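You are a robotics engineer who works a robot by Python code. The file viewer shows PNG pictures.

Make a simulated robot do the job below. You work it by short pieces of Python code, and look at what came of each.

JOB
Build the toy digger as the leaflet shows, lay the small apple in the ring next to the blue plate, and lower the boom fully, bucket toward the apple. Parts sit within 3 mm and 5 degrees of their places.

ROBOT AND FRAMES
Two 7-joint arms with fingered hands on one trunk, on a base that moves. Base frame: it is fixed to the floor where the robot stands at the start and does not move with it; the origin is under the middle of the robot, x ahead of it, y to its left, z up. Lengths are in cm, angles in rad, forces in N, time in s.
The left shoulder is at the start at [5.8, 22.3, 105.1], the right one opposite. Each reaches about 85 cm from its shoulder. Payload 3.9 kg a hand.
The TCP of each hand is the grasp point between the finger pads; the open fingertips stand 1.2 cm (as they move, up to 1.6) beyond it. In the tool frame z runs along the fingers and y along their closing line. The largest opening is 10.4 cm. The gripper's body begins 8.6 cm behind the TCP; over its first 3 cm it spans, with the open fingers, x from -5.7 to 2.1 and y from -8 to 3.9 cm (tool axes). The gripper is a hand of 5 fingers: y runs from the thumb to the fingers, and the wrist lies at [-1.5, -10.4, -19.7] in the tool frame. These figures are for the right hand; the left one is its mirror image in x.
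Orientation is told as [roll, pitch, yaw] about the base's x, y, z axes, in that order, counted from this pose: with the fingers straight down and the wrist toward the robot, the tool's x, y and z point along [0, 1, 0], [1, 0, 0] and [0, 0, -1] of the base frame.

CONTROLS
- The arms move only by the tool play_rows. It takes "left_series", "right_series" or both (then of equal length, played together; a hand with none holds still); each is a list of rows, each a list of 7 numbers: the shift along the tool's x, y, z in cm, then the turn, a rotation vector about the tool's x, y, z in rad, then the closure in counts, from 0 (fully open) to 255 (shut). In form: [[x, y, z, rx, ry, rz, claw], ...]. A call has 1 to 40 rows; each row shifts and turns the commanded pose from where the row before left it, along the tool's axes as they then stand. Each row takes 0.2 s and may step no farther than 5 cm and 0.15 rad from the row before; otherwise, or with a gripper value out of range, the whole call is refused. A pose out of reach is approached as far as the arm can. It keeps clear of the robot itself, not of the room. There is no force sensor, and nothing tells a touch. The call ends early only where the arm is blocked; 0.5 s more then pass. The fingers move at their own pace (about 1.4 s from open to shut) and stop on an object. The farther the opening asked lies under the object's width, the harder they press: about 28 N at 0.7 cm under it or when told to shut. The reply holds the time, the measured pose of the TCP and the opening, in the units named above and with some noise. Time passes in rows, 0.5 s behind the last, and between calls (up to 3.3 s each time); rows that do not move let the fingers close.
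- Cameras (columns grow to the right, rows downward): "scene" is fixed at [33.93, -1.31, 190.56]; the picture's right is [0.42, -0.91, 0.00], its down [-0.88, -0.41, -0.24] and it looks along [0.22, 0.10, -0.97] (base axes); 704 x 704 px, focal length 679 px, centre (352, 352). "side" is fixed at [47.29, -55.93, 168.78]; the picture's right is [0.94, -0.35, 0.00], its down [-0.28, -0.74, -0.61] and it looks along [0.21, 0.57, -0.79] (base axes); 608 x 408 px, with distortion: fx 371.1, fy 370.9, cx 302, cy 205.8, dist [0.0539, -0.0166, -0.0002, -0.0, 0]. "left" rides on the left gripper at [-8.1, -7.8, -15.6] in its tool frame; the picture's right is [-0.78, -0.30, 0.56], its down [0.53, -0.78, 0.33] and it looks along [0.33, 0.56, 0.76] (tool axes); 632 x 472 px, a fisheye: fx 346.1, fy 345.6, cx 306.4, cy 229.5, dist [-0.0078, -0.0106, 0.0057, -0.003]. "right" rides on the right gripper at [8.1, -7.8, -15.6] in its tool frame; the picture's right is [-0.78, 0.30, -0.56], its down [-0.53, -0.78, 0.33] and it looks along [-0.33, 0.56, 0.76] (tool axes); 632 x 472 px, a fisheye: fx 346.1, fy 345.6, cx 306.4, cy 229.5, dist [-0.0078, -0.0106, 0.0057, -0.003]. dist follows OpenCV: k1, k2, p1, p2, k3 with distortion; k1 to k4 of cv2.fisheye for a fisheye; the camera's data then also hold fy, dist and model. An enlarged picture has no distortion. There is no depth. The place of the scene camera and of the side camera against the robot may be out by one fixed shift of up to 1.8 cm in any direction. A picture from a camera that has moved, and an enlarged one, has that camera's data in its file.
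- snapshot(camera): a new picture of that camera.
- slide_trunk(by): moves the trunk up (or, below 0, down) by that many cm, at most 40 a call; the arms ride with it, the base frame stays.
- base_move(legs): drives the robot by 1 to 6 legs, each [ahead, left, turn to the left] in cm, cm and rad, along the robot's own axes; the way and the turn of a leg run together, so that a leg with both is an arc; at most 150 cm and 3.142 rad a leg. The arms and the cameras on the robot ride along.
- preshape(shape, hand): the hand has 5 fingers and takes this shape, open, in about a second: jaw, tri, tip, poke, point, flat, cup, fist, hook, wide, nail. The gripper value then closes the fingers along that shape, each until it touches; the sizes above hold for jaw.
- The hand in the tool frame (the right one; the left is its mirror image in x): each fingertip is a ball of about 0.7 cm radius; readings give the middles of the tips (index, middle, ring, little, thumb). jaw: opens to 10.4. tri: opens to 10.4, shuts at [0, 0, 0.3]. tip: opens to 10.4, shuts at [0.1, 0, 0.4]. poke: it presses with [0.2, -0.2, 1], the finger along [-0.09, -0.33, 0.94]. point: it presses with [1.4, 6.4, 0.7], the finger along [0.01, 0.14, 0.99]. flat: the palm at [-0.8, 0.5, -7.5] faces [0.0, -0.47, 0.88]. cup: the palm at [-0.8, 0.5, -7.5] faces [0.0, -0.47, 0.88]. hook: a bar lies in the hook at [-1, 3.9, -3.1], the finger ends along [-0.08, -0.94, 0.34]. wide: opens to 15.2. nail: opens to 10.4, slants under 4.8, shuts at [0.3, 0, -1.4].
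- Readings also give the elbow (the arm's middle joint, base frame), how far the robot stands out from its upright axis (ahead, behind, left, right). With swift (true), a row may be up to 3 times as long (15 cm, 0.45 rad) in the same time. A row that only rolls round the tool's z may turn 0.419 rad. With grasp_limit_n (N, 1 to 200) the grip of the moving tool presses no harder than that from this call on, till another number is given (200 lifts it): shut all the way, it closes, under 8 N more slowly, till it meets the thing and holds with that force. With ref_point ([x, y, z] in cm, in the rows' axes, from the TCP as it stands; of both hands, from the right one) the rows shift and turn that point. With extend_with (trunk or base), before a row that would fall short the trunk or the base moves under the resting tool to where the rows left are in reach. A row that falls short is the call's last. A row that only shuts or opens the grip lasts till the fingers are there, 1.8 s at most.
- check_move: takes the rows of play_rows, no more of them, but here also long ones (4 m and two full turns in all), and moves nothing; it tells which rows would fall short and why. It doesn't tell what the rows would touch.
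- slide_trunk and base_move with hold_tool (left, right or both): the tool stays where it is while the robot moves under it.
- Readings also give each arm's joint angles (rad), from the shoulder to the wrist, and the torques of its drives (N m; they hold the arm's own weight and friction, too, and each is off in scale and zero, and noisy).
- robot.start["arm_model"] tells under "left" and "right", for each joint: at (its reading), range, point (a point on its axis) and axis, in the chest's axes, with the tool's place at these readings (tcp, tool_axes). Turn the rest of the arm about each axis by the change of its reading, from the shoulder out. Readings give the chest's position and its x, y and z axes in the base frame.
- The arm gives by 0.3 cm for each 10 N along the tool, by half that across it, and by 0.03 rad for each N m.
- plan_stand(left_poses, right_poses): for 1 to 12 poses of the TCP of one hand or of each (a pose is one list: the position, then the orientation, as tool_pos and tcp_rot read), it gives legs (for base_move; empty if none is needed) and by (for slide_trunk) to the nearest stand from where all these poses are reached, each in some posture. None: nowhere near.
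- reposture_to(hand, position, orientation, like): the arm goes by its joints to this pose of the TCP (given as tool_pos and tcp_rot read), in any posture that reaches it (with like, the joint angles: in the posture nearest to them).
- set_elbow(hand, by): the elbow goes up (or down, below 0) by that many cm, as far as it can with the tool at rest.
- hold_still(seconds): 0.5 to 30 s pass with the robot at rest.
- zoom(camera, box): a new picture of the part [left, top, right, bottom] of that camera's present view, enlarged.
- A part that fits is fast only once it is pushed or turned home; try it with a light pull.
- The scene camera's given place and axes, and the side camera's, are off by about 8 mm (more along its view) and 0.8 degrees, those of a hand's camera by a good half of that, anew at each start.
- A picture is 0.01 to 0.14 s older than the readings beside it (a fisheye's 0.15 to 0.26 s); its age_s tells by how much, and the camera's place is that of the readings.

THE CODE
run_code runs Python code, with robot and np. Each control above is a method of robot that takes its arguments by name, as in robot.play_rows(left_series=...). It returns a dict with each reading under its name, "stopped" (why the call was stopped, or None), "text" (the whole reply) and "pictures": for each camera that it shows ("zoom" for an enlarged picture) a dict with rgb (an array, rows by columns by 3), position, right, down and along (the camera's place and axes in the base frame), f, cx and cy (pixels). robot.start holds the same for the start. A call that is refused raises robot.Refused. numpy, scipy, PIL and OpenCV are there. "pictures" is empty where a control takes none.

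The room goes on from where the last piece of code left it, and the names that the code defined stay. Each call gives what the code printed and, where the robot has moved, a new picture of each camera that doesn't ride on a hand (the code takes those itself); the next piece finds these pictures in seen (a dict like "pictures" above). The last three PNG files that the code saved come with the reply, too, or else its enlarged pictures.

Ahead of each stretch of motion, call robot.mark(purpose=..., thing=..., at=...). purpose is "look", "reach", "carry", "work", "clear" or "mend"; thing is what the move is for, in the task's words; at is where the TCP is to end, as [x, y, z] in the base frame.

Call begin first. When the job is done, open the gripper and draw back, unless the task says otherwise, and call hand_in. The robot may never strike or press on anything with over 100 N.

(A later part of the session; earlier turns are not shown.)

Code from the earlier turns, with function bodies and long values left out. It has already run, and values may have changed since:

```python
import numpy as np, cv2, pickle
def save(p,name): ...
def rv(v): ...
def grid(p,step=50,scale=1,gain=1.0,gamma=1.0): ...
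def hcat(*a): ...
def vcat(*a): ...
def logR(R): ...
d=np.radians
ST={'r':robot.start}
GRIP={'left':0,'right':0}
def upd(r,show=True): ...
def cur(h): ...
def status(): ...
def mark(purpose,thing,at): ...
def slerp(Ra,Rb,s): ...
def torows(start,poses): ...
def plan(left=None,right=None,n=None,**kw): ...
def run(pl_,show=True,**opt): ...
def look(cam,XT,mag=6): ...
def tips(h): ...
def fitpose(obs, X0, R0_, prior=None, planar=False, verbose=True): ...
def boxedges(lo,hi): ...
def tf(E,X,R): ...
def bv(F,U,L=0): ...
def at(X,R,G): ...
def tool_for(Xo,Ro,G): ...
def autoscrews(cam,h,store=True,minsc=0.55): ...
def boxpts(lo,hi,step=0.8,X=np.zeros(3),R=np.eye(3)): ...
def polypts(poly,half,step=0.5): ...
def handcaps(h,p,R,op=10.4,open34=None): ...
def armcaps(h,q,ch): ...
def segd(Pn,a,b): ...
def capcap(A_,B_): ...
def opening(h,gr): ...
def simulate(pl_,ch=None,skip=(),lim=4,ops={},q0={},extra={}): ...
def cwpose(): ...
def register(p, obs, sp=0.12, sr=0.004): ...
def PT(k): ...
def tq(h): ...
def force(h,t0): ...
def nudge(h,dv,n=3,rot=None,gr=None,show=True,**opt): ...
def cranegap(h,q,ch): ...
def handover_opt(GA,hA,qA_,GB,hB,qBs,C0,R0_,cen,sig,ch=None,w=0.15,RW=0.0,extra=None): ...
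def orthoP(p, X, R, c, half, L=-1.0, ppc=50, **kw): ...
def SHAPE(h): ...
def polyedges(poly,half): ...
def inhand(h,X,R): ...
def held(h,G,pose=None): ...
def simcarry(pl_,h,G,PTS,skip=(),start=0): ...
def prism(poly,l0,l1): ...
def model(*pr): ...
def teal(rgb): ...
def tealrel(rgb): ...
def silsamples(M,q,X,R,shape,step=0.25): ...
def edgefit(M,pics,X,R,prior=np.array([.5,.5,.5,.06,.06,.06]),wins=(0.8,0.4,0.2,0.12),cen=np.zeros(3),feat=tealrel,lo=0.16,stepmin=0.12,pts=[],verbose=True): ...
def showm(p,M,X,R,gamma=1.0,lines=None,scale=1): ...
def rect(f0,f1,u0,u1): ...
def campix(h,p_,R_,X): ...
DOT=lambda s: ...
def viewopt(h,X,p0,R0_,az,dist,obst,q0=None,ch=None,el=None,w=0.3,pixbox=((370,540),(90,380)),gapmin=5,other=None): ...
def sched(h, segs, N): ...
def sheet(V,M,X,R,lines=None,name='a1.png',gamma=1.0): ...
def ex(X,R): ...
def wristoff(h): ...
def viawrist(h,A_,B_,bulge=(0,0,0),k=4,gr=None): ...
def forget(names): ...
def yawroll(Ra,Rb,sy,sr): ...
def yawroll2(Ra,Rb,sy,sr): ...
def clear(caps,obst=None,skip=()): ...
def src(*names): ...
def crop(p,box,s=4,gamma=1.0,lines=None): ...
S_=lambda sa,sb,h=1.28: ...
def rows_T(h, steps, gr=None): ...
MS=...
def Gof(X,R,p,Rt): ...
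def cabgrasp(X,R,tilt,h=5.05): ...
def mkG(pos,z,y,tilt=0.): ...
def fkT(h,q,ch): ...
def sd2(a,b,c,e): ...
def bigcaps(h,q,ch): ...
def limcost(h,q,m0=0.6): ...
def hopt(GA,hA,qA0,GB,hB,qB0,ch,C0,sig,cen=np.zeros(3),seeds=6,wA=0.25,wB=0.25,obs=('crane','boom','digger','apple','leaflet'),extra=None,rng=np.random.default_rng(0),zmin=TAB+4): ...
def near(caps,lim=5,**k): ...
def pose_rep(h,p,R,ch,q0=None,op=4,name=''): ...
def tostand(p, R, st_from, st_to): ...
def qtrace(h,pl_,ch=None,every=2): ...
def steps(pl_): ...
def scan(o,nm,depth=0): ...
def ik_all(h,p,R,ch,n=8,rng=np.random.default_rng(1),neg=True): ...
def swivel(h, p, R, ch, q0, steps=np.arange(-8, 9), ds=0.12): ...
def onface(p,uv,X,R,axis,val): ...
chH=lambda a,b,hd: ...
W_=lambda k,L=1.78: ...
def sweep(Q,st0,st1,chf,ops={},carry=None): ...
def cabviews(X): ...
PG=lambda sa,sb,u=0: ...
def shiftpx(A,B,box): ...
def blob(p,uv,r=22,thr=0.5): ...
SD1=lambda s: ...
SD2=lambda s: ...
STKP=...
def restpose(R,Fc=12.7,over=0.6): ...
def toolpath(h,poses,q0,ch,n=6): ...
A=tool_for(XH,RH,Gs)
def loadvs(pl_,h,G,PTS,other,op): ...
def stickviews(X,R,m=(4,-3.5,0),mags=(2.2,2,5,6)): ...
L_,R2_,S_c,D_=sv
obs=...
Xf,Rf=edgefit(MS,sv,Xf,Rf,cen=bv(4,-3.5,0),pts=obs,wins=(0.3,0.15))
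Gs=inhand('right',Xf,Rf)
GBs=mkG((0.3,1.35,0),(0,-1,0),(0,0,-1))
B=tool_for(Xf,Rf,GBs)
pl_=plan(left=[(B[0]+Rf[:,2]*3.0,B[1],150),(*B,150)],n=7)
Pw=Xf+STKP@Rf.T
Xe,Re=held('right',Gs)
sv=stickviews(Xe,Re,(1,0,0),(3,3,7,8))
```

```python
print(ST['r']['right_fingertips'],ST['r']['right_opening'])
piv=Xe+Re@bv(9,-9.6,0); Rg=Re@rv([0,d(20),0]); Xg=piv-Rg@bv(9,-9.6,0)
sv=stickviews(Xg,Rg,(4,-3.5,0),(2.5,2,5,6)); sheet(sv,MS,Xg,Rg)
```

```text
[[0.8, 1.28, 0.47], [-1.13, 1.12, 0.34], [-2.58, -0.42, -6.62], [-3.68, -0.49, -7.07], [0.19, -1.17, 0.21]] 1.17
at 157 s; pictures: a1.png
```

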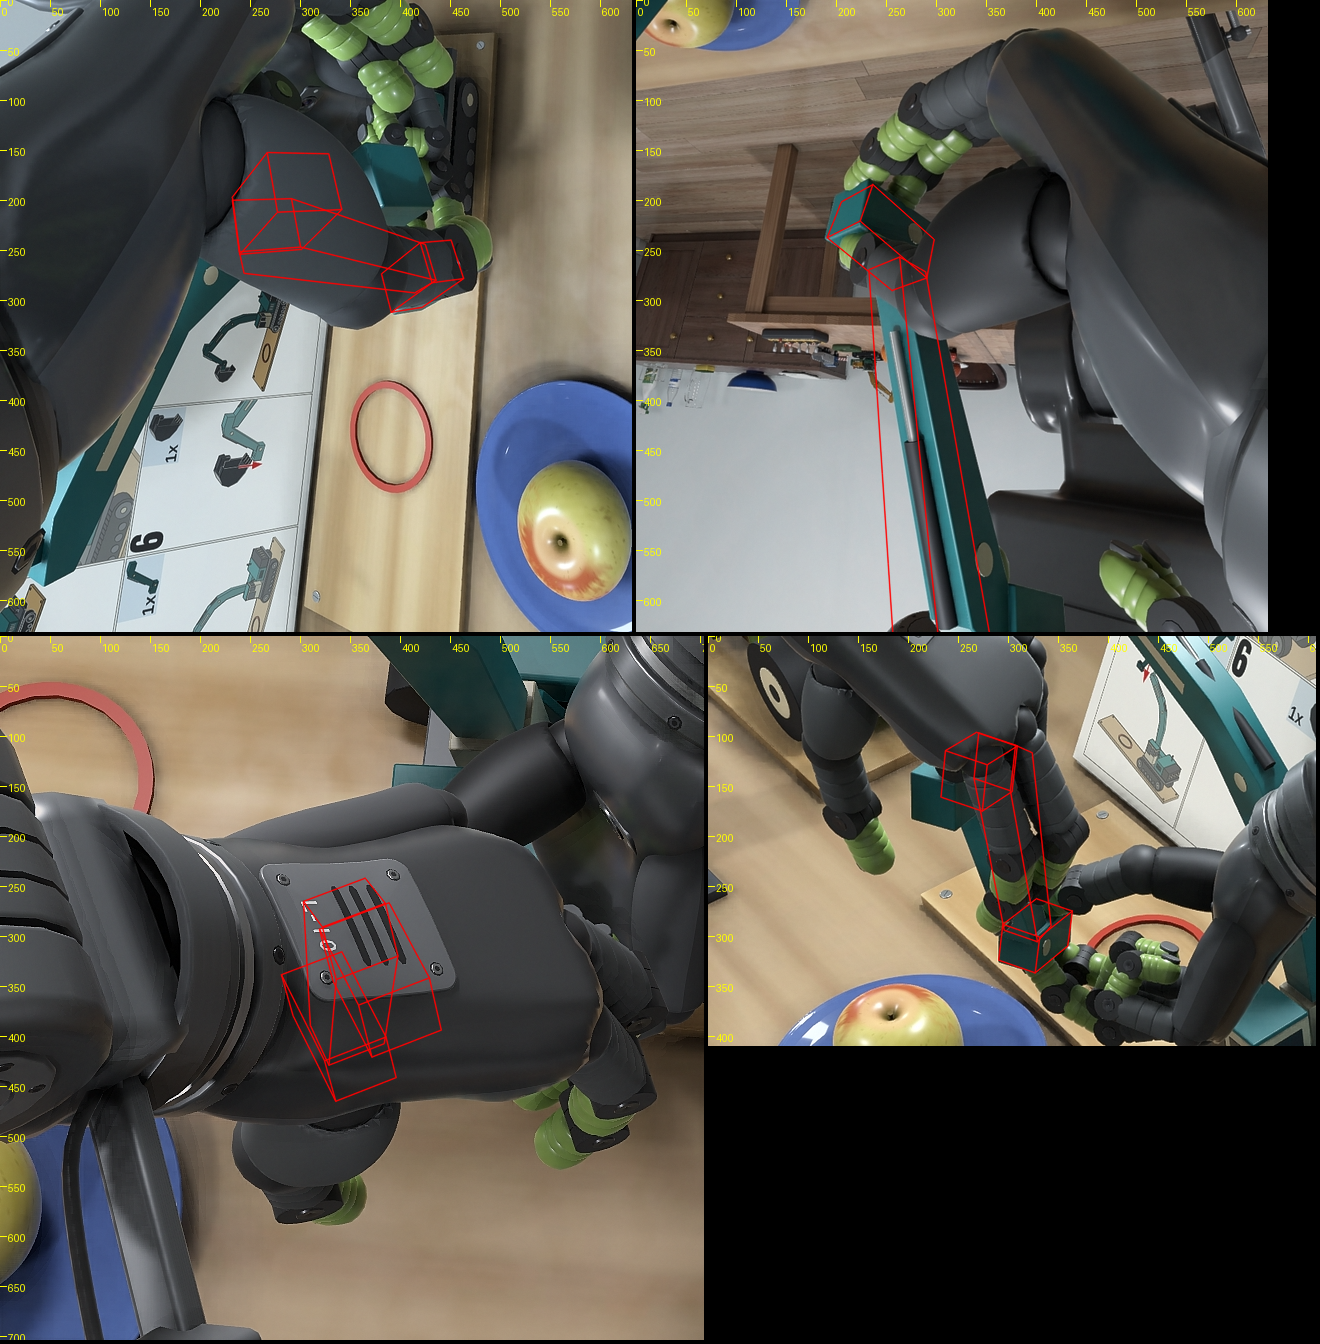

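```python
Rg=Re@rv([0,d(13),0]); Xg=piv-Rg@bv(9,-9.6,0)
obs=[(sv[1],SD1(-1),(279,233)),(sv[1],SD2(-1),(349,559)),(sv[3],SD1(-1),(339,311)),(sv[3],bv(-1.37,2,.92),(204,138)),(sv[3],bv(-1.37,0,.92),(204,183))]
Xf,Rf=fitpose(obs,Xg,Rg,prior=np.array([2,2,2,.1,.1,.1])); print(np.degrees(logR(Re.T@Rf)))
Xf,Rf=edgefit(MS,[sv[0],sv[1],sv[3]],Xf,Rf,cen=bv(4,-3.5,0),pts=obs,wins=(0.5,0.3,0.15)); print(Xf-Xe,np.degrees(logR(Re.T@Rf)))
print('right tips',[(Rf.T@(t-Xf))[[0,2,1]].round(2) for t in tips('right')[[0,1,4]]]); print('left tips',[(Rf.T@(t-Xf))[[0,2,1]].round(2) for t in tips('left')])
Pw=Xf+STKP@Rf.T; print(sorted([(round(segd(Pw,a,b).min()-r,1),n) for n,a,b,r in handcaps('left',*cur('left'),4.2)])[:5])
sheet(sv,MS,Xf,Rf)
```

```text
resid cm [('right', 0.1), ('right', 0.21), ('side', 0.25), ('side', 0.17), ('side', 0.13)]
sd [0.052 0.06  0.044 0.012 0.008 0.029]
[  5.838  11.586 -17.852]
fit shift [-0.376 -0.127 -0.182] turn deg [-0.78  -3.943  9.172] [('left', 14, 0.153), ('right', 109, 0.05), ('side', 42, 0.084)]
   sd [0.018 0.013 0.022] [0.241 0.283 0.753]
[1.741 1.389 1.31 ] [ 2.458  9.803 -8.587]
right tips [array([  9.31, -10.81,   0.27]), array([  7.48, -10.49,  -0.26]), array([ 8.79, -8.35,  0.57])]
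left tips [array([-2.26, -0.78, -3.8 ]), array([-0.7 , -0.6 , -3.45]), array([-0.49,  5.32,  0.4 ]), array([0.51, 6.13, 0.64]), array([-2.25, -0.91,  1.98])]
[(np.float64(0.2), 'ring'), (np.float64(0.2), 'ring'), (np.float64(0.6), 'thumbtip'), (np.float64(0.7), 'thumb'), (np.float64(1.3), 'little')]
at 157 s; pictures: a1.png
```

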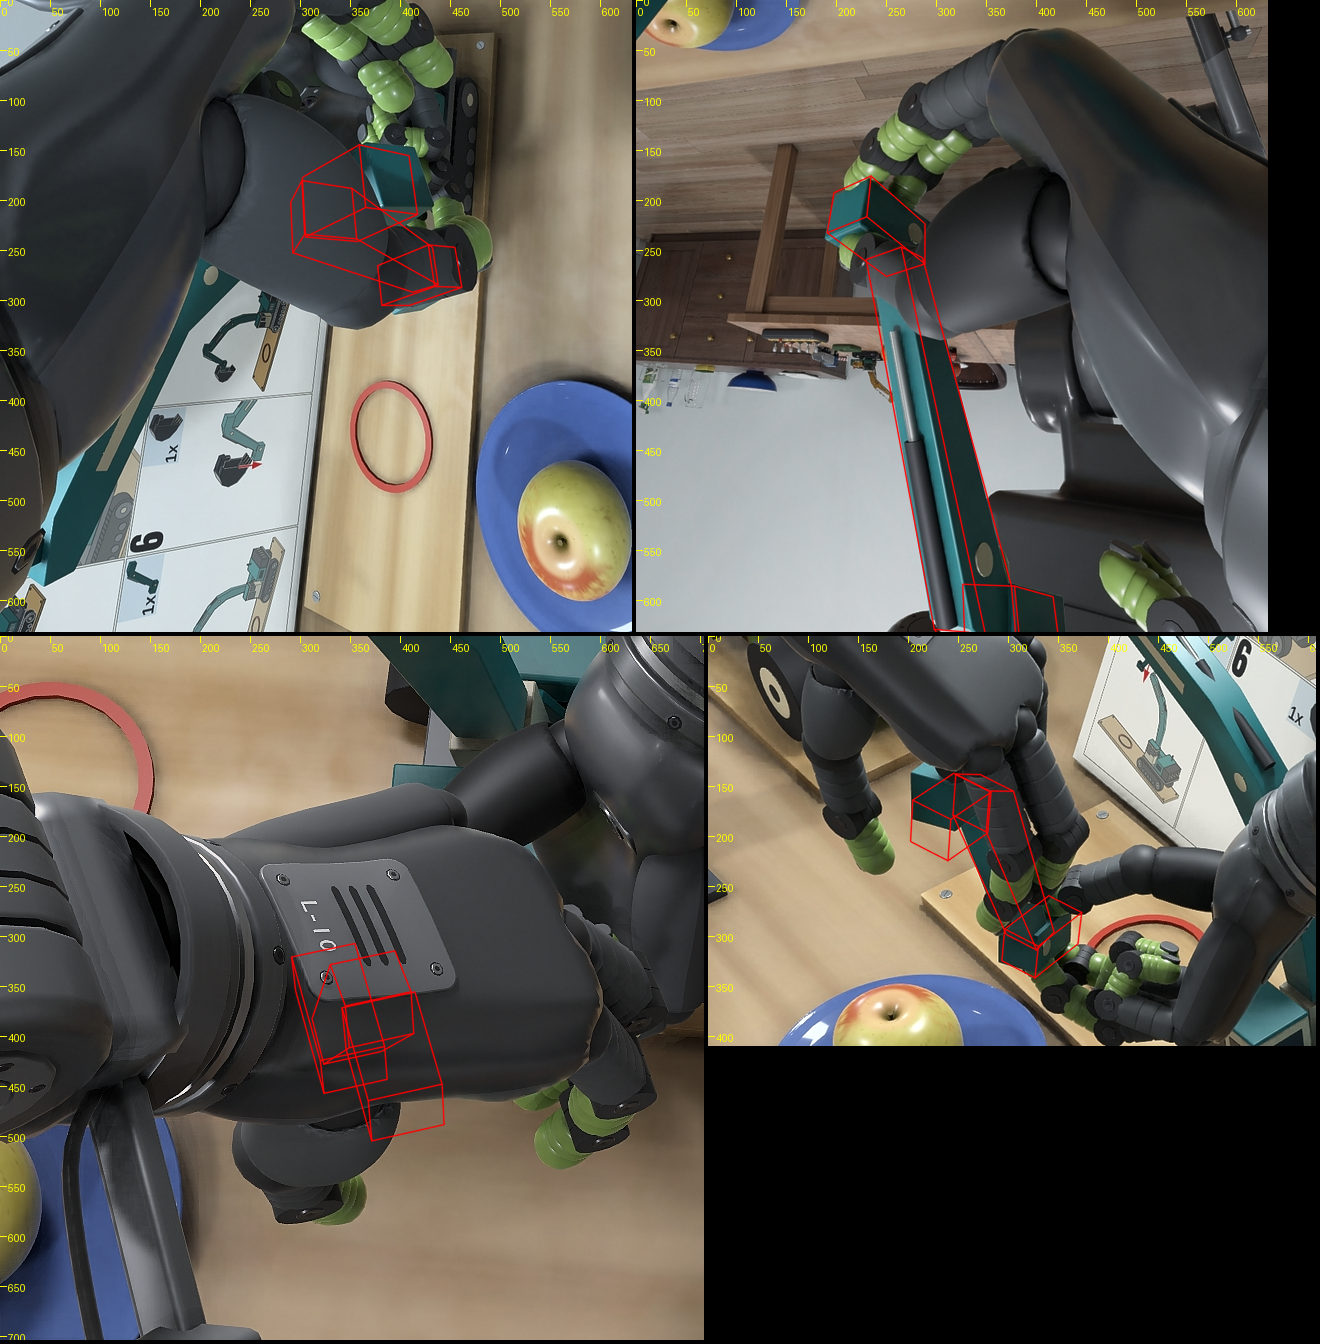

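```python
def d2track():
    # stick dots in the right camera, as angle about the grasp
    z=look('right',Xe+Re@bv(4,-2,0),2); return z
mark('look','stick',cur('left')[0]); ims=[]; 
for i in range(2):
    r=upd(robot.hold_still(seconds=0.5),False); print(r['time'],np.array(r['right_fingertips'])[[0,1,4]].round(2).tolist(),r['right_opening'])
    ims.append(vcat(d2track()['rgb'],look('side',Xe+Re@bv(4,-2,0),6)['rgb']))
save(hcat(*ims),'a.png')
```

```text
157.0 [[0.85, 1.38, 0.38], [-0.96, 1.18, 0.25], [0.19, -1.17, 0.21]] 1.18
157.5 [[0.85, 1.38, 0.38], [-0.96, 1.18, 0.25], [0.19, -1.17, 0.21]] 1.18
at 158 s; pictures: scene, side, a.png
```

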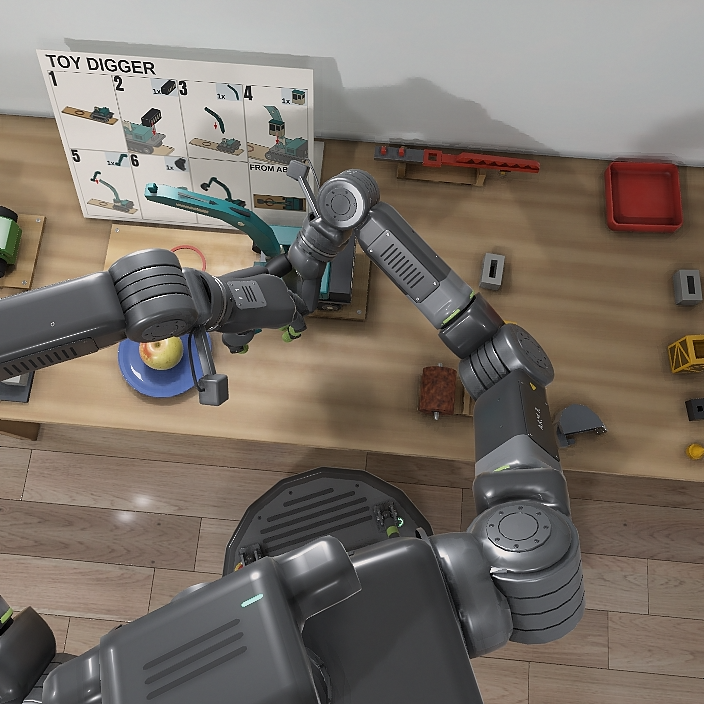

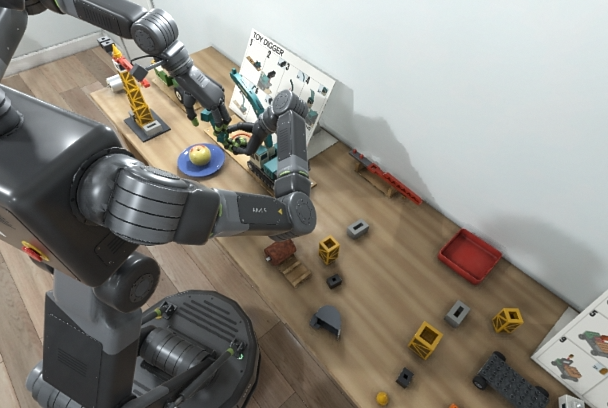

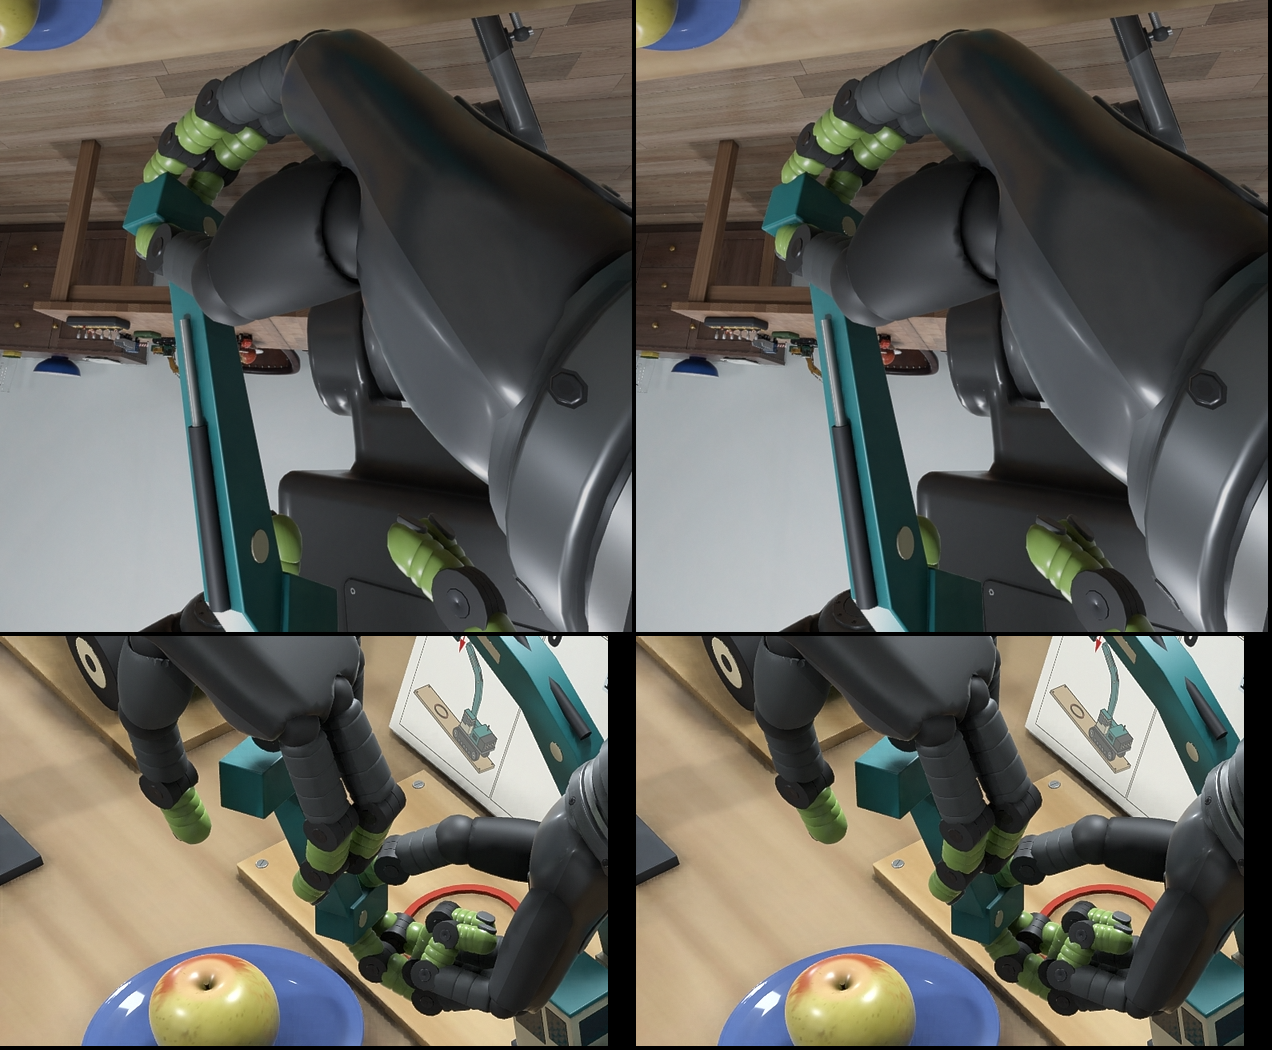

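```python
sv=stickviews(Xf,Rf,(3,-2,0),(2.5,2,5,8)); r2=look('right',Xf+Rf@bv(0,1,0),4); l2=look('left',Xf+Rf@bv(0,1,0),5)
save(hcat(grid(sv[1],gamma=.6),grid(r2,gamma=.6),grid(l2,gamma=.7)),'a.png'); save(crop(sv[3],(170,60,450,370),3,gamma=.7),'b.png')
```

```text
at 158 s; pictures: a.png, b.png
```

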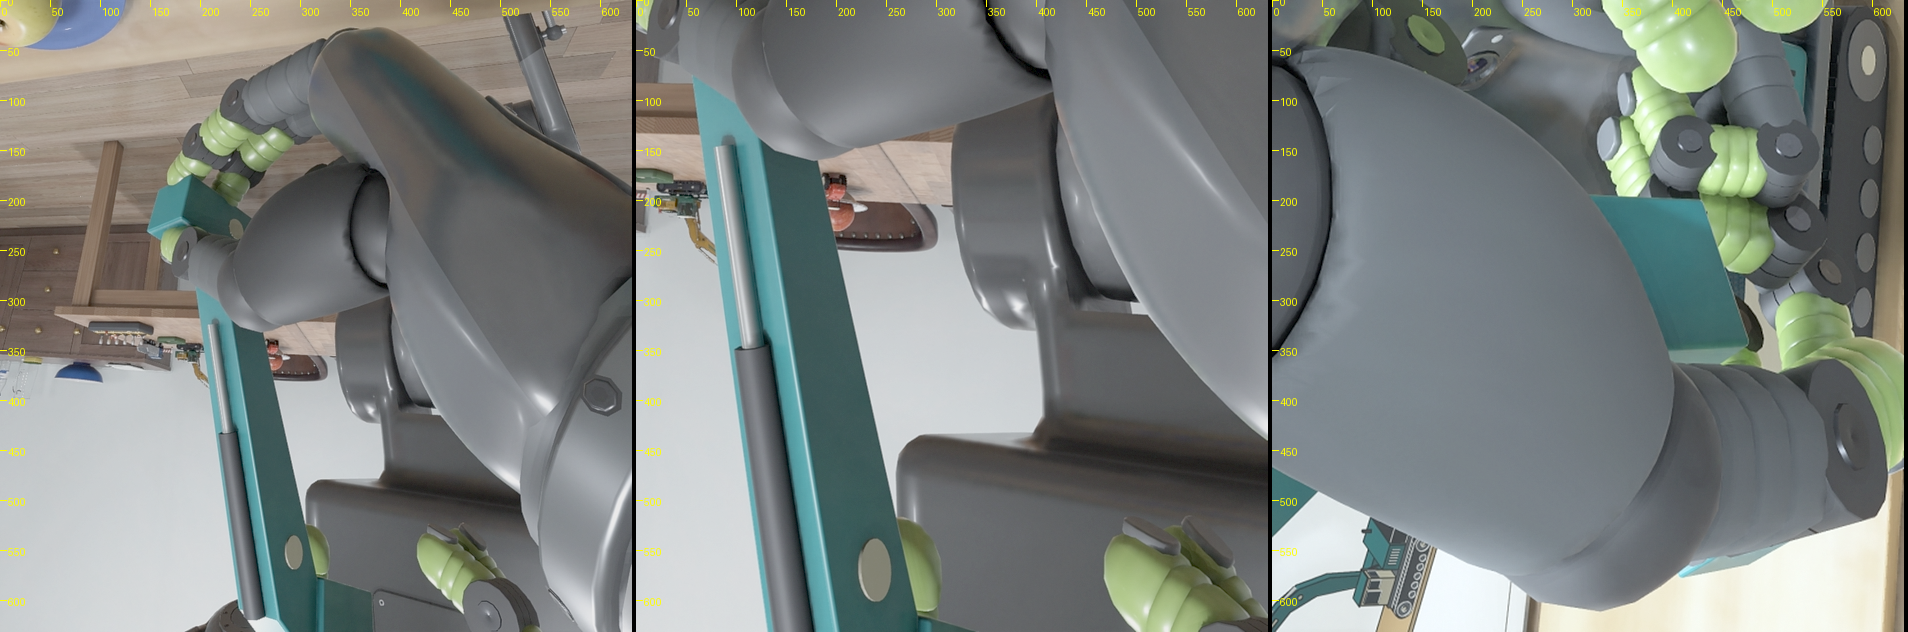

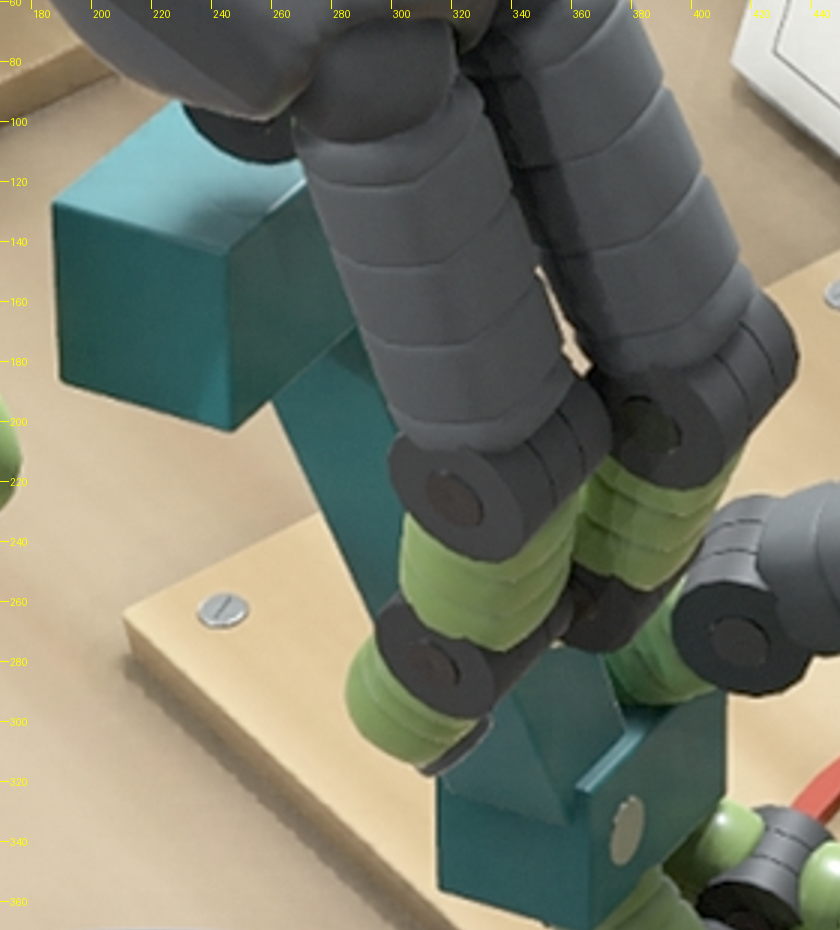

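```python
obs=[(sv[3],bv(-1.37,2,.92),(186.5,127)),(sv[3],bv(-1.37,2,-.92),(245,143)),(sv[3],bv(-1.37,0,-.92),(246.5,204)),(sv[3],bv(-1.37,0,.92),(189.5,187)),(sv[3],SD1(-1),(378.5,336)),(sv[3],bv(6.32,-10.45,.92),(315,356)),
(r2,SD2(-1),(239,570)),(sv[1],bv(1.37,0,-.92),(320,578)),(sv[1],bv(-1.37,0,-.92),(374,593)),(sv[1],bv(9.87,-10.45,-.92),(194,174)),(sv[1],bv(9.87,-8.62,.92),(147,232)),(l2,bv(-1.37,0,-.92),(431,199)),(l2,bv(-1.37,0,.92),(478,343))]
Xf,Rf=fitpose(obs,Xf,Rf,prior=np.array([2,2,2,.3,.3,.3])); print(Xf,np.degrees(logR(Re.T@Rf)))
Xf,Rf=edgefit(MS,[sv[0],sv[1],sv[3],l2],Xf,Rf,cen=bv(4,-3.5,0),pts=obs,wins=(0.2,0.12)); print(Xf,np.degrees(logR(Re.T@Rf)))
print('right tips',[(Rf.T@(t-Xf))[[0,2,1]].round(2) for t in tips('right')[[0,1,4]]]); print('left tips',[(Rf.T@(t-Xf))[[0,2,1]].round(2) for t in tips('left')])
Pw=Xf+STKP@Rf.T; print(sorted([(round(segd(Pw,a,b).min()-r,1),n) for n,a,b,r in handcaps('left',*cur('left'),4.2)])[:5])
sheet([sv[0],sv[1],sv[3],l2],MS,Xf,Rf)
```

```text
resid cm [('side', 0.13), ('side', 0.15), ('side', 0.07), ('side', 0.08), ('side', 0.13), ('side', 0.09), ('right', 0.07), ('right', 0.1), ('right', 0.23), ('right', 0.19), ('right', 0.04), ('left', 0.11), ('left', 0.09)]
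sd [0.026 0.023 0.024 0.006 0.005 0.012]
[ 55.163   0.869 108.383] [-2.722 11.206 -2.141]
fit shift [-0.01  -0.009 -0.061] turn deg [ 0.683  0.094 -0.236] [('left', 27, 0.021), ('right', 112, 0.045), ('side', 59, 0.035), ('left', 22, 0.03)]
   sd [0.01  0.008 0.011] [0.166 0.161 0.356]
[ 55.152   0.821 108.305] [-2.06  10.934 -2.28 ]
right tips [array([  9.53, -10.86,  -0.07]), array([  7.76, -10.57,  -0.42]), array([ 8.93, -8.3 ,  0.16])]
left tips [array([-2.66, -1.25, -3.71]), array([-1.08, -1.02, -3.54]), array([-0.59,  5.21, -0.26]), array([ 0.41,  6.06, -0.19]), array([-2.06, -0.87,  2.03])]
[(np.float64(0.3), 'ring'), (np.float64(0.4), 'ring'), (np.float64(0.5), 'thumb'), (np.float64(0.5), 'thumbtip'), (np.float64(1.2), 'little')]
at 158 s; pictures: a1.png
```

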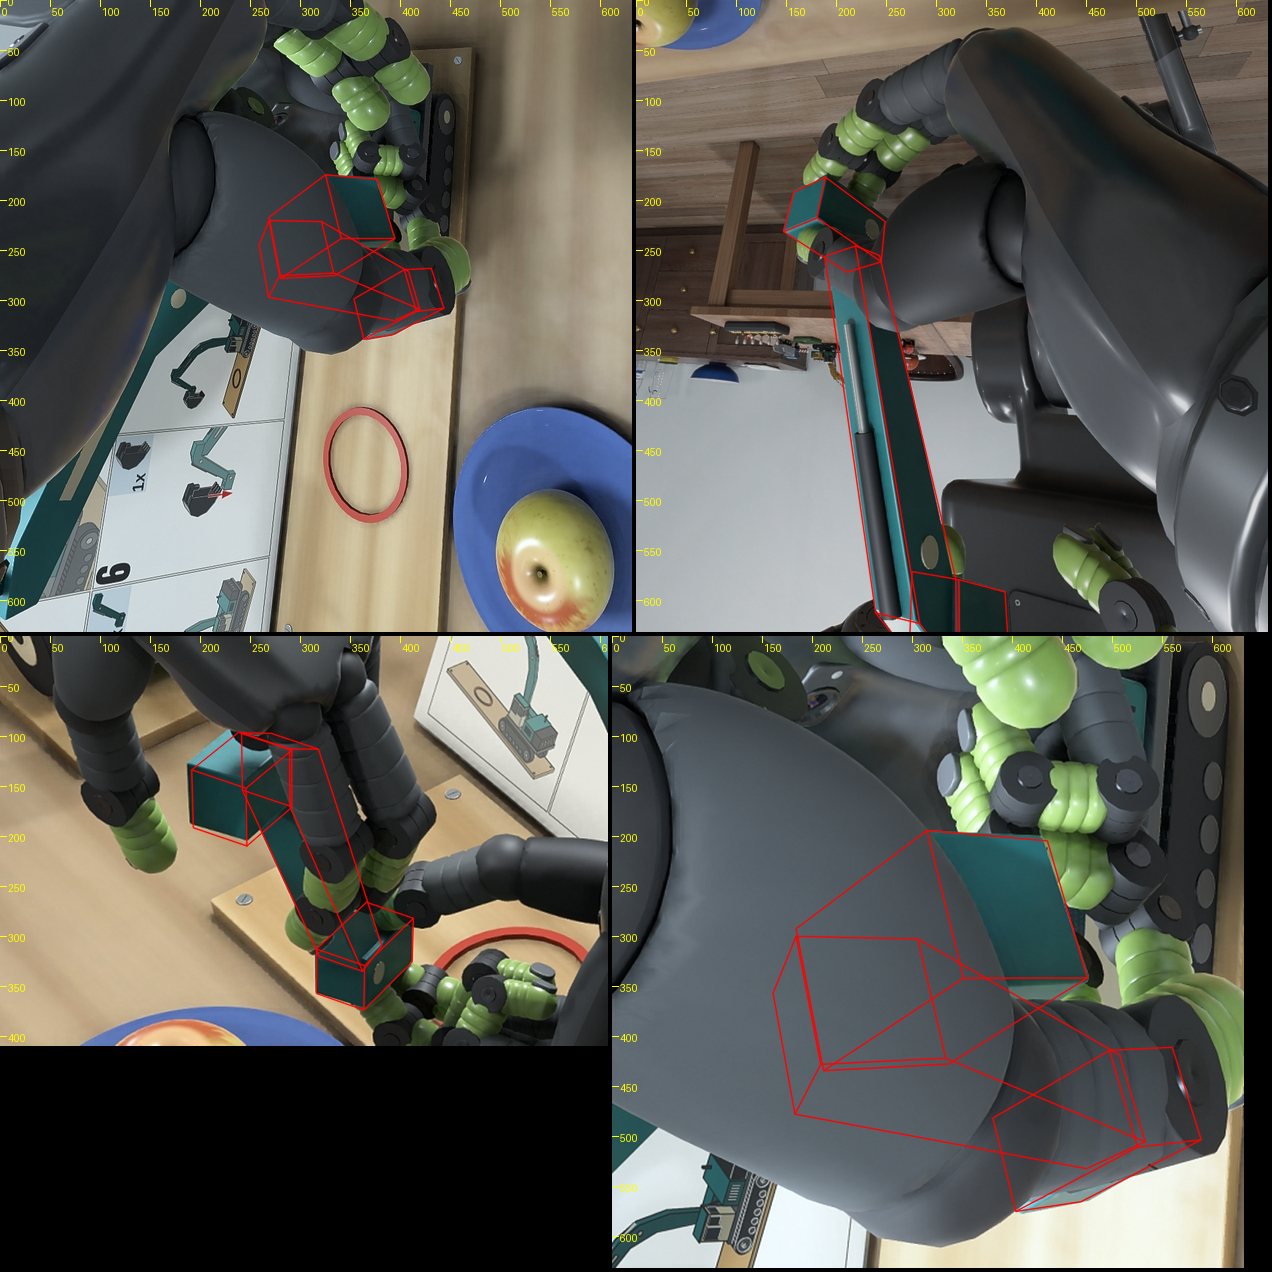

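```python
Gs=inhand('right',Xf,Rf); B=tool_for(Xf,Rf,GBs); pl,Rl=cur('left'); print(B[0]-pl)
pl_=plan(left=[(pl+(B[0]-pl)*0.4+Rf[:,2]*0.9+Rf[:,1]*0.25,slerp(Rl,B[1],0.4),150),(*B,150)],n=5); simulate(pl_,ops={'right':1.2}); steps(pl_)
print([float(round(min(segd(Pw,a,b).min()-r for n,a,b,r in handcaps('left',p,R,4.2)),1)) for p,R,g in pl_['left'][1]])
mark('reach','stick',B[0]); run(pl_)
Xe,Re=held('right',Gs); sv=stickviews(Xe,Re,(2,-1,0),(3,2.4,7,8)); sheet(sv,MS,Xe,Re)
print('left tips',[(Re.T@(t-Xe))[[0,2,1]].round(2) for t in tips('left')[[0,1,4]]], np.array(ST['r']['right_fingertips'])[[0,1,4]].tolist())
```

```text
[1.969 1.872 1.572]
sim left 5 rows err 0.00 margin 0.61 [ 1.56  0.42 -1.41  1.72  1.85 -1.21 -0.12] elbow [ 37.  34. 125.]
  near: {} arm-arm (np.float64(8.1), 'middletip', 'little', 0)
left 5 max step 0.96 cm 0.061 rad
[0.4, 0.5, 0.9, 1.0, 1.1]
t 158.9 base [20.246 -9.986  0.391] chest [ 17.487 -10.685 124.67 ]
  left [ 55.677   1.107 109.53 ] y [ 0.467 -0.879 -0.092] z [-0.219 -0.015 -0.976] open 4.13 q [ 1.8   0.43 -1.7   1.73  2.07 -1.   -0.21]
  right [60.727  4.622 97.36 ] y [-0.133 -0.187 -0.973] z [-0.619  0.783 -0.066] open 1.18 q [ 0.72  0.38 -0.61  1.42  1.57 -1.7   2.11]
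  miss left [-0.027  0.125 -0.032] [-0.001  0.     0.001]
left tips [array([-0.55,  0.96, -2.74]), array([ 1.05,  0.89, -2.63]), array([0.31, 1.  , 2.98])] [[0.91, 1.25, 0.36], [-0.7, 1.3, 0.3], [-0.03, -1.14, 0.16]]
at 159 s; pictures: scene, side, a1.png
```

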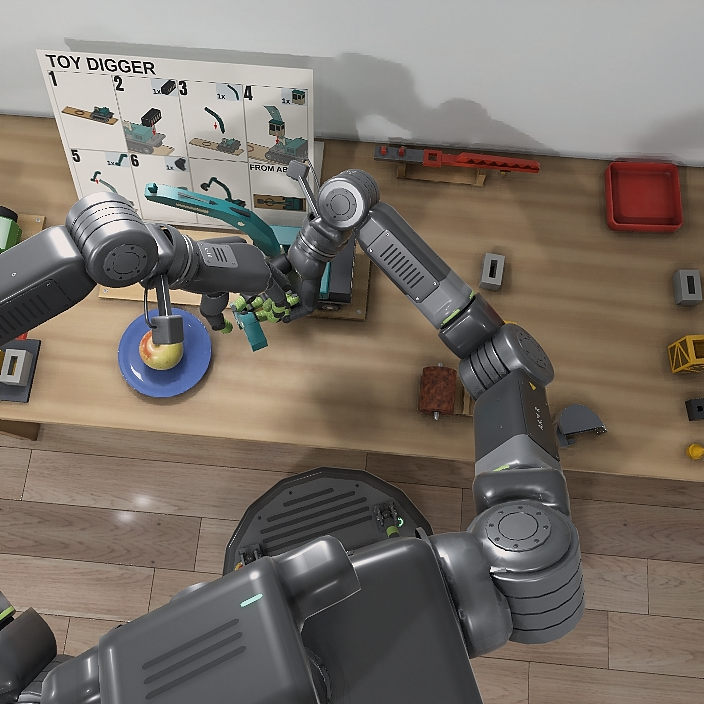

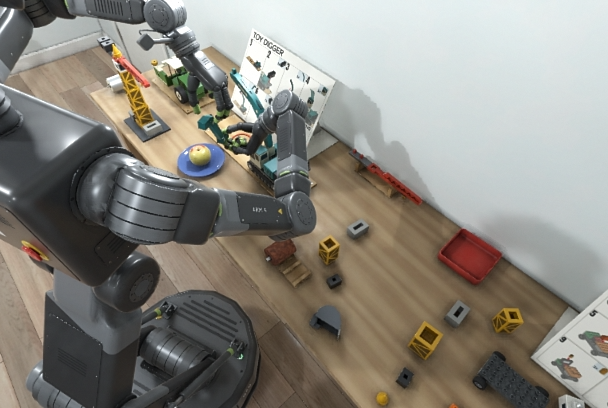

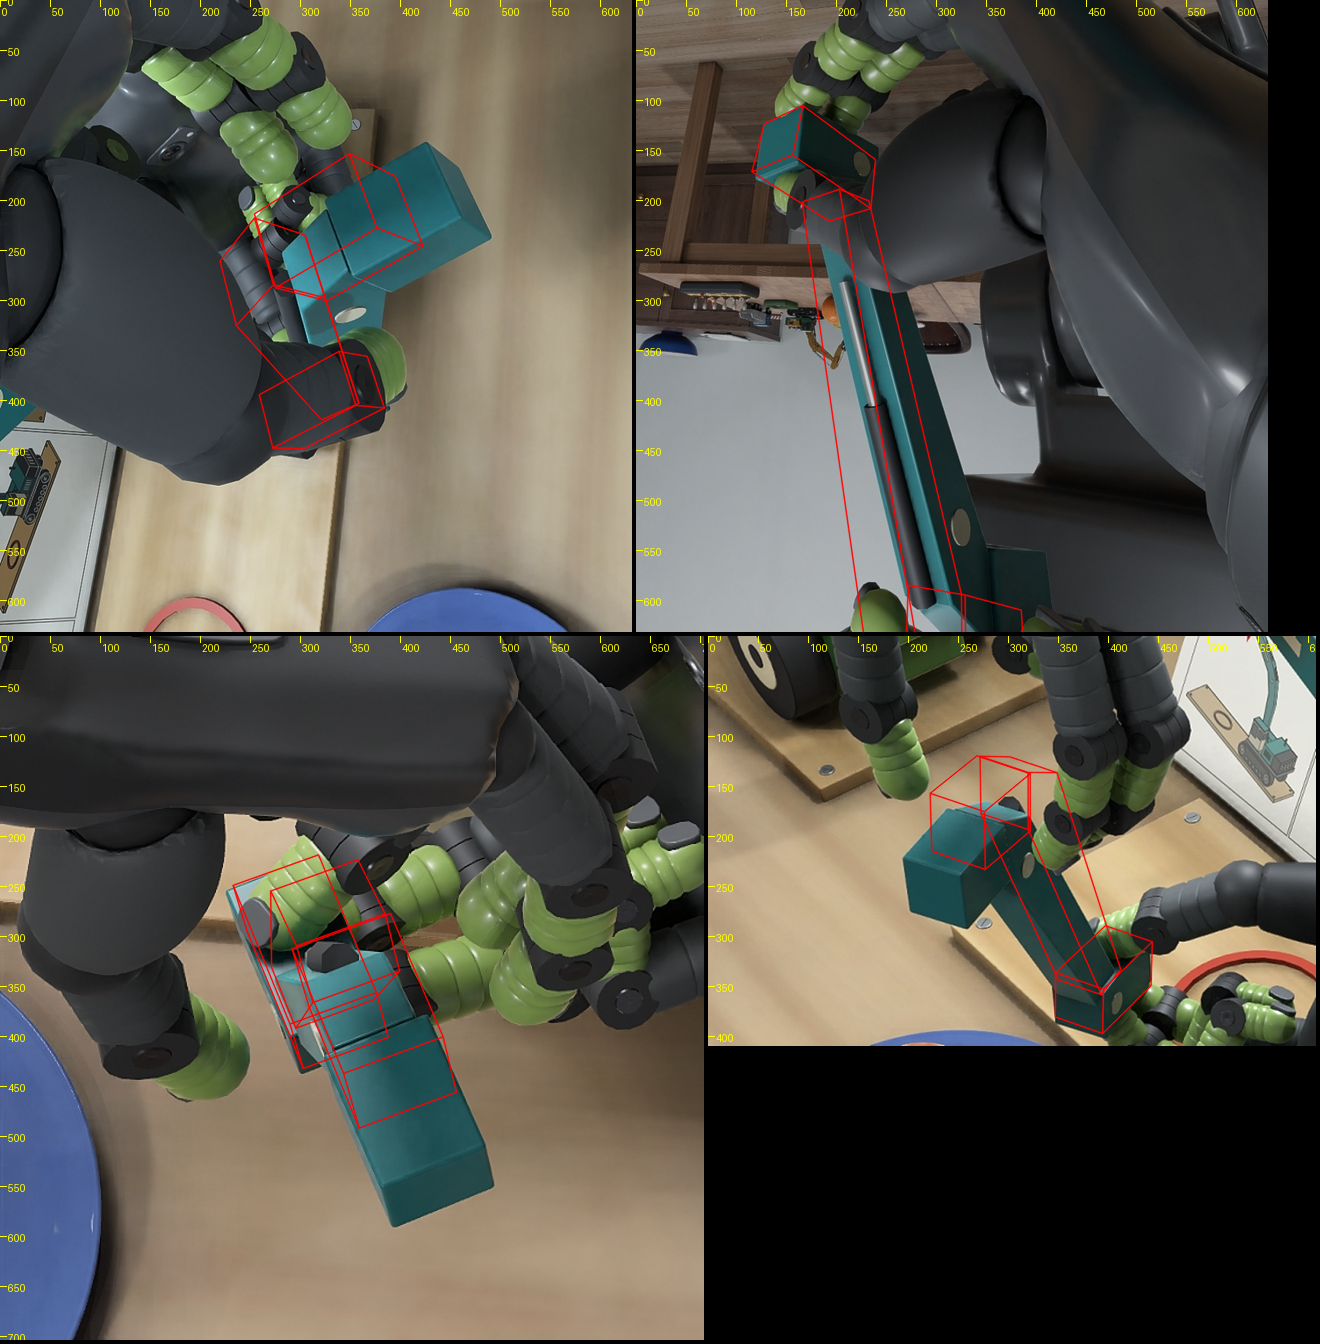

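```python
def swung(X,R,ang,pv=bv(8.9,-9.6,0)):
    R2=R@rv([0,d(ang),0]); return X+R@pv-R2@pv,R2
Xm,Rm=swung(Xe,Re,-5.0)
Bm=tool_for(Xm,Rm,mkG((0.7,1.25,0),(0,-1,0),(0,0,-1))); print(Bm[0]-cur('left')[0])
pl_={'left':sched('left',[(3,[(*Bm,175)])],3)}; rows=torows(*pl_['left'])+[[0,0,0,0,0,0,255]]*4
r=robot.play_rows(left_series=rows,grasp_limit_n=10); GRIP['left']=255; upd(r)
print(np.array(r['left_fingertips'])[[0,1,4]].tolist(),np.array(r['right_fingertips'])[[0,1,4]].tolist())
sv=stickviews(Xm,Rm,(2,-1,0),(3,2.4,7,8)); sheet(sv,MS,Xm,Rm)
```

```text
[-0.621 -0.347 -0.702]
t 161.7 base [20.246 -9.986  0.391] chest [ 17.48  -10.703 124.67 ]
  left [ 55.099   0.672 109.04 ] y [ 0.465 -0.88  -0.093] z [-0.142  0.029 -0.989] open 1.52 q [ 1.83  0.43 -1.73  1.82  1.97 -0.93 -0.14]
  right [60.572  4.551 97.19 ] y [-0.128 -0.184 -0.975] z [-0.618  0.784 -0.066] open 1.25 q [ 0.72  0.38 -0.61  1.42  1.57 -1.7   2.1 ]
[[-0.88, 1.44, 0.42], [0.91, 1.33, 0.4], [0.02, -1.49, 0.33]] [[0.73, 1.14, 0.31], [-1.1, 1.27, 0.28], [-0.25, -1.18, 0.22]]
at 162 s; pictures: scene, side, a1.png
```

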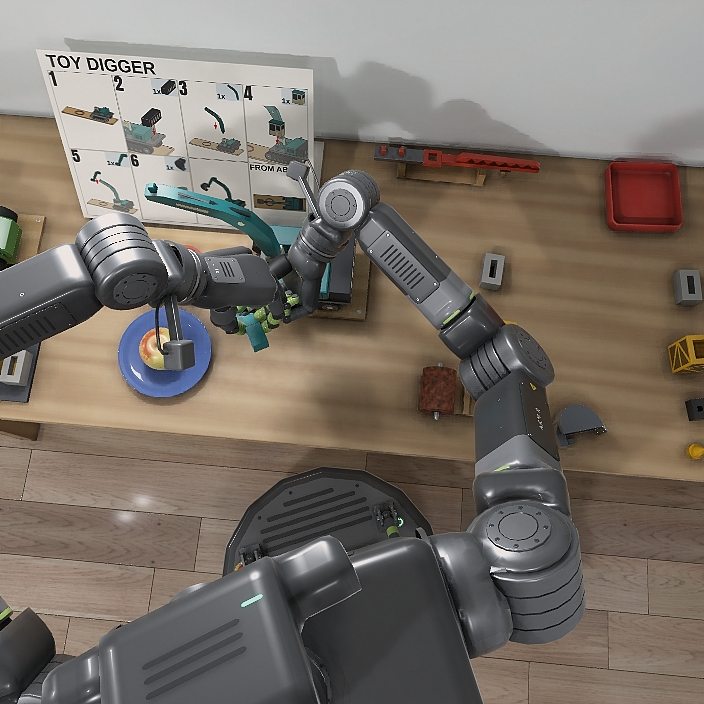

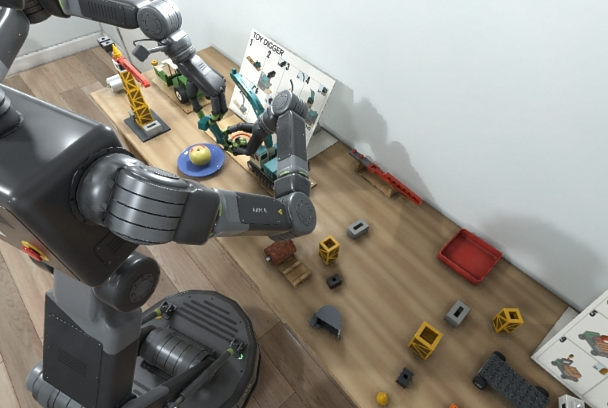

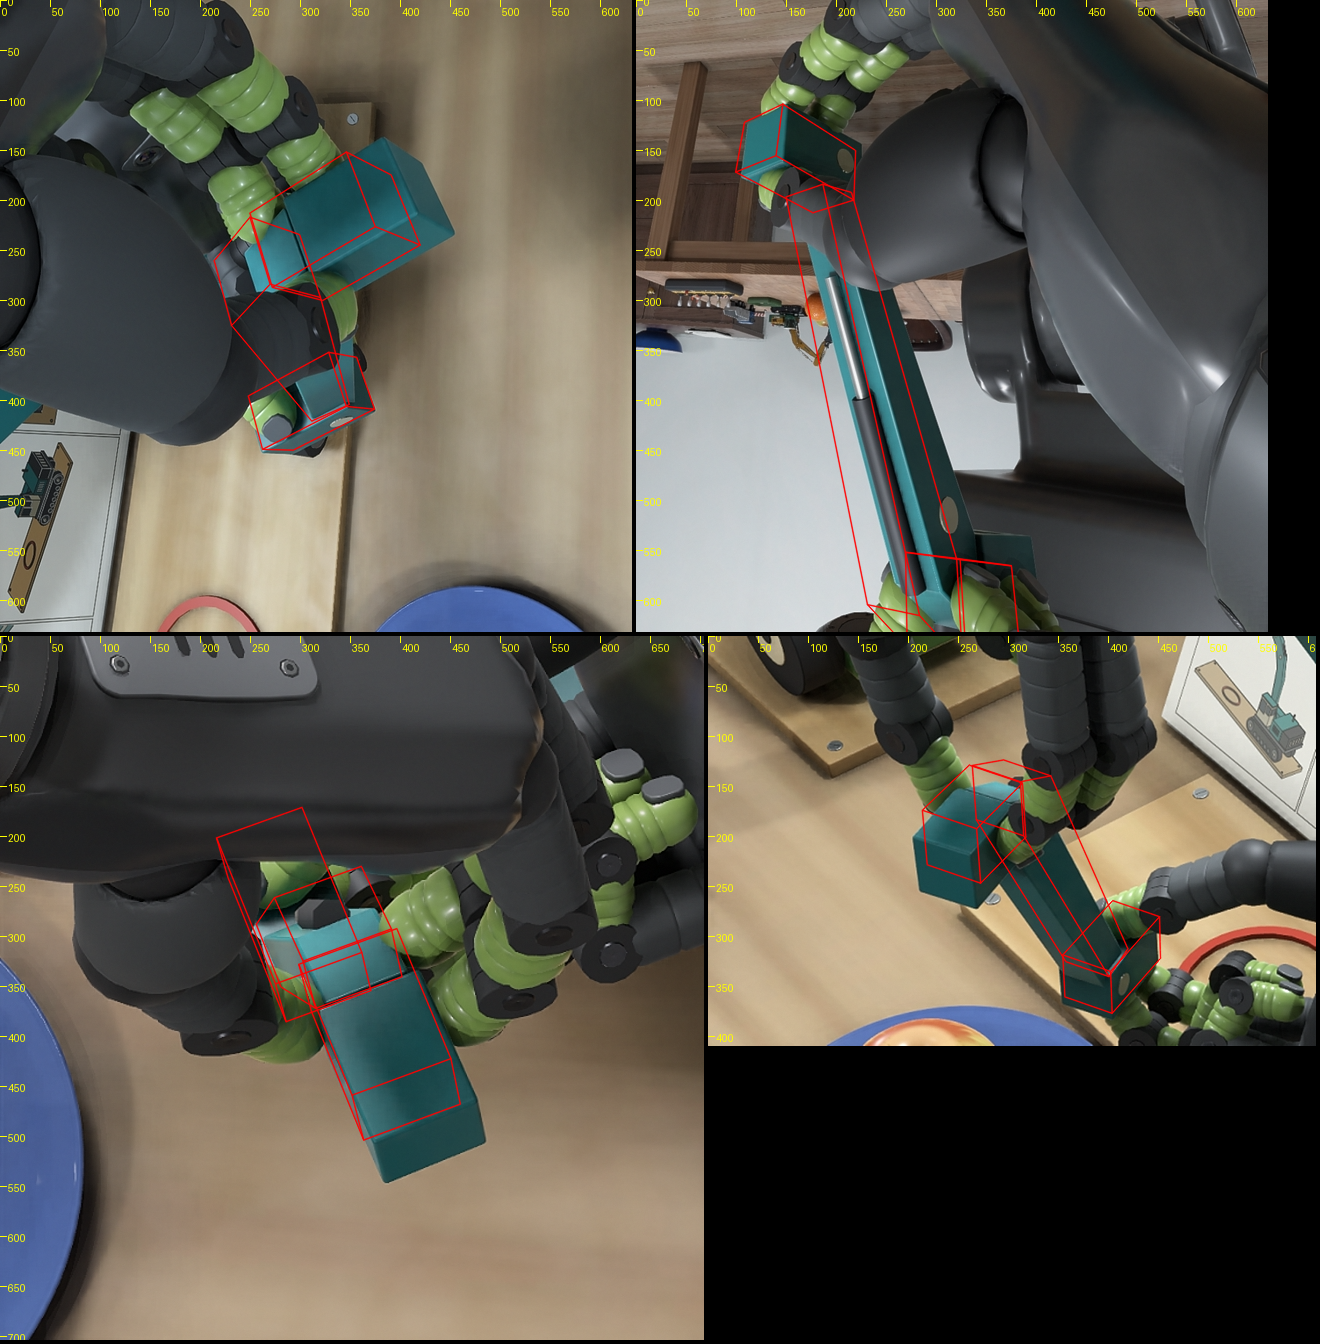

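```python
Xg,Rg=swung(Xm,Rm,-3.5)
obs=[(sv[2],bv(-1.37,0,.92),(385,547)),(sv[2],bv(-1.37,0,-.92),(486,505)),(sv[2],bv(1.37,2,.92),(319,375)),(sv[2],bv(1.37,2,-.92),(416,334)),(sv[0],bv(-1.37,2,-.92),(387,137)),(sv[0],bv(-1.37,0,.92),(455,234)),(sv[0],bv(-1.37,2,.92),(417,210)),(sv[0],SD1(1),(342,422)),
(sv[3],bv(-1.37,2,.92),(205,204)),(sv[3],bv(-1.37,0,.92),(211,255)),(sv[3],bv(-1.37,0,-.92),(269,272)),(sv[3],SD1(-1),(416,348)),(sv[1],SD1(-1),(210,161)),(sv[1],SD2(-1),(313,515))]
Xf,Rf=fitpose(obs,Xg,Rg,prior=np.array([2,2,2,.3,.3,.3])); print(Xf,np.degrees(logR(Rm.T@Rf)))
Xf,Rf=edgefit(MS,sv,Xf,Rf,cen=bv(4,-3.5,0),pts=obs,wins=(0.2,0.12)); print(Xf,np.degrees(logR(Rm.T@Rf)))
print('right tips',[(Rf.T@(t-Xf))[[0,2,1]].round(2) for t in tips('right')[[0,1,4]]]); print('left tips',[(Rf.T@(t-Xf))[[0,2,1]].round(2) for t in tips('left')[[0,1,4]]])
sheet(sv,MS,Xf,Rf)
```

```text
resid cm [('scene', 0.04), ('scene', 0.11), ('scene', 0.05), ('scene', 0.05), ('left', 0.03), ('left', 0.06), ('left', 0.0), ('left', 0.23), ('side', 0.01), ('side', 0.06), ('side', 0.12), ('side', 0.01), ('right', 0.15), ('right', 0.17)]
sd [0.019 0.019 0.029 0.007 0.004 0.009]
[ 53.682   0.083 107.222] [-0.145 -3.194  0.391]
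fit shift [-0.039 -0.014 -0.064] turn deg [ 0.571  0.82  -0.809] [('left', 75, 0.062), ('right', 104, 0.075), ('scene', 92, 0.033), ('side', 108, 0.052)]
   sd [0.007 0.009 0.012] [0.187 0.152 0.311]
[ 53.666   0.076 107.182] [ 0.814 -2.815 -0.377]
right tips [array([  9.33, -10.75,  -0.1 ]), array([  7.53, -10.56,  -0.42]), array([ 8.71, -8.32,  0.15])]
left tips [array([ 0.53,  1.6 , -1.38]), array([ 2.32,  1.53, -1.26]), array([1.42, 1.61, 1.55])]
at 162 s; pictures: a1.png
```

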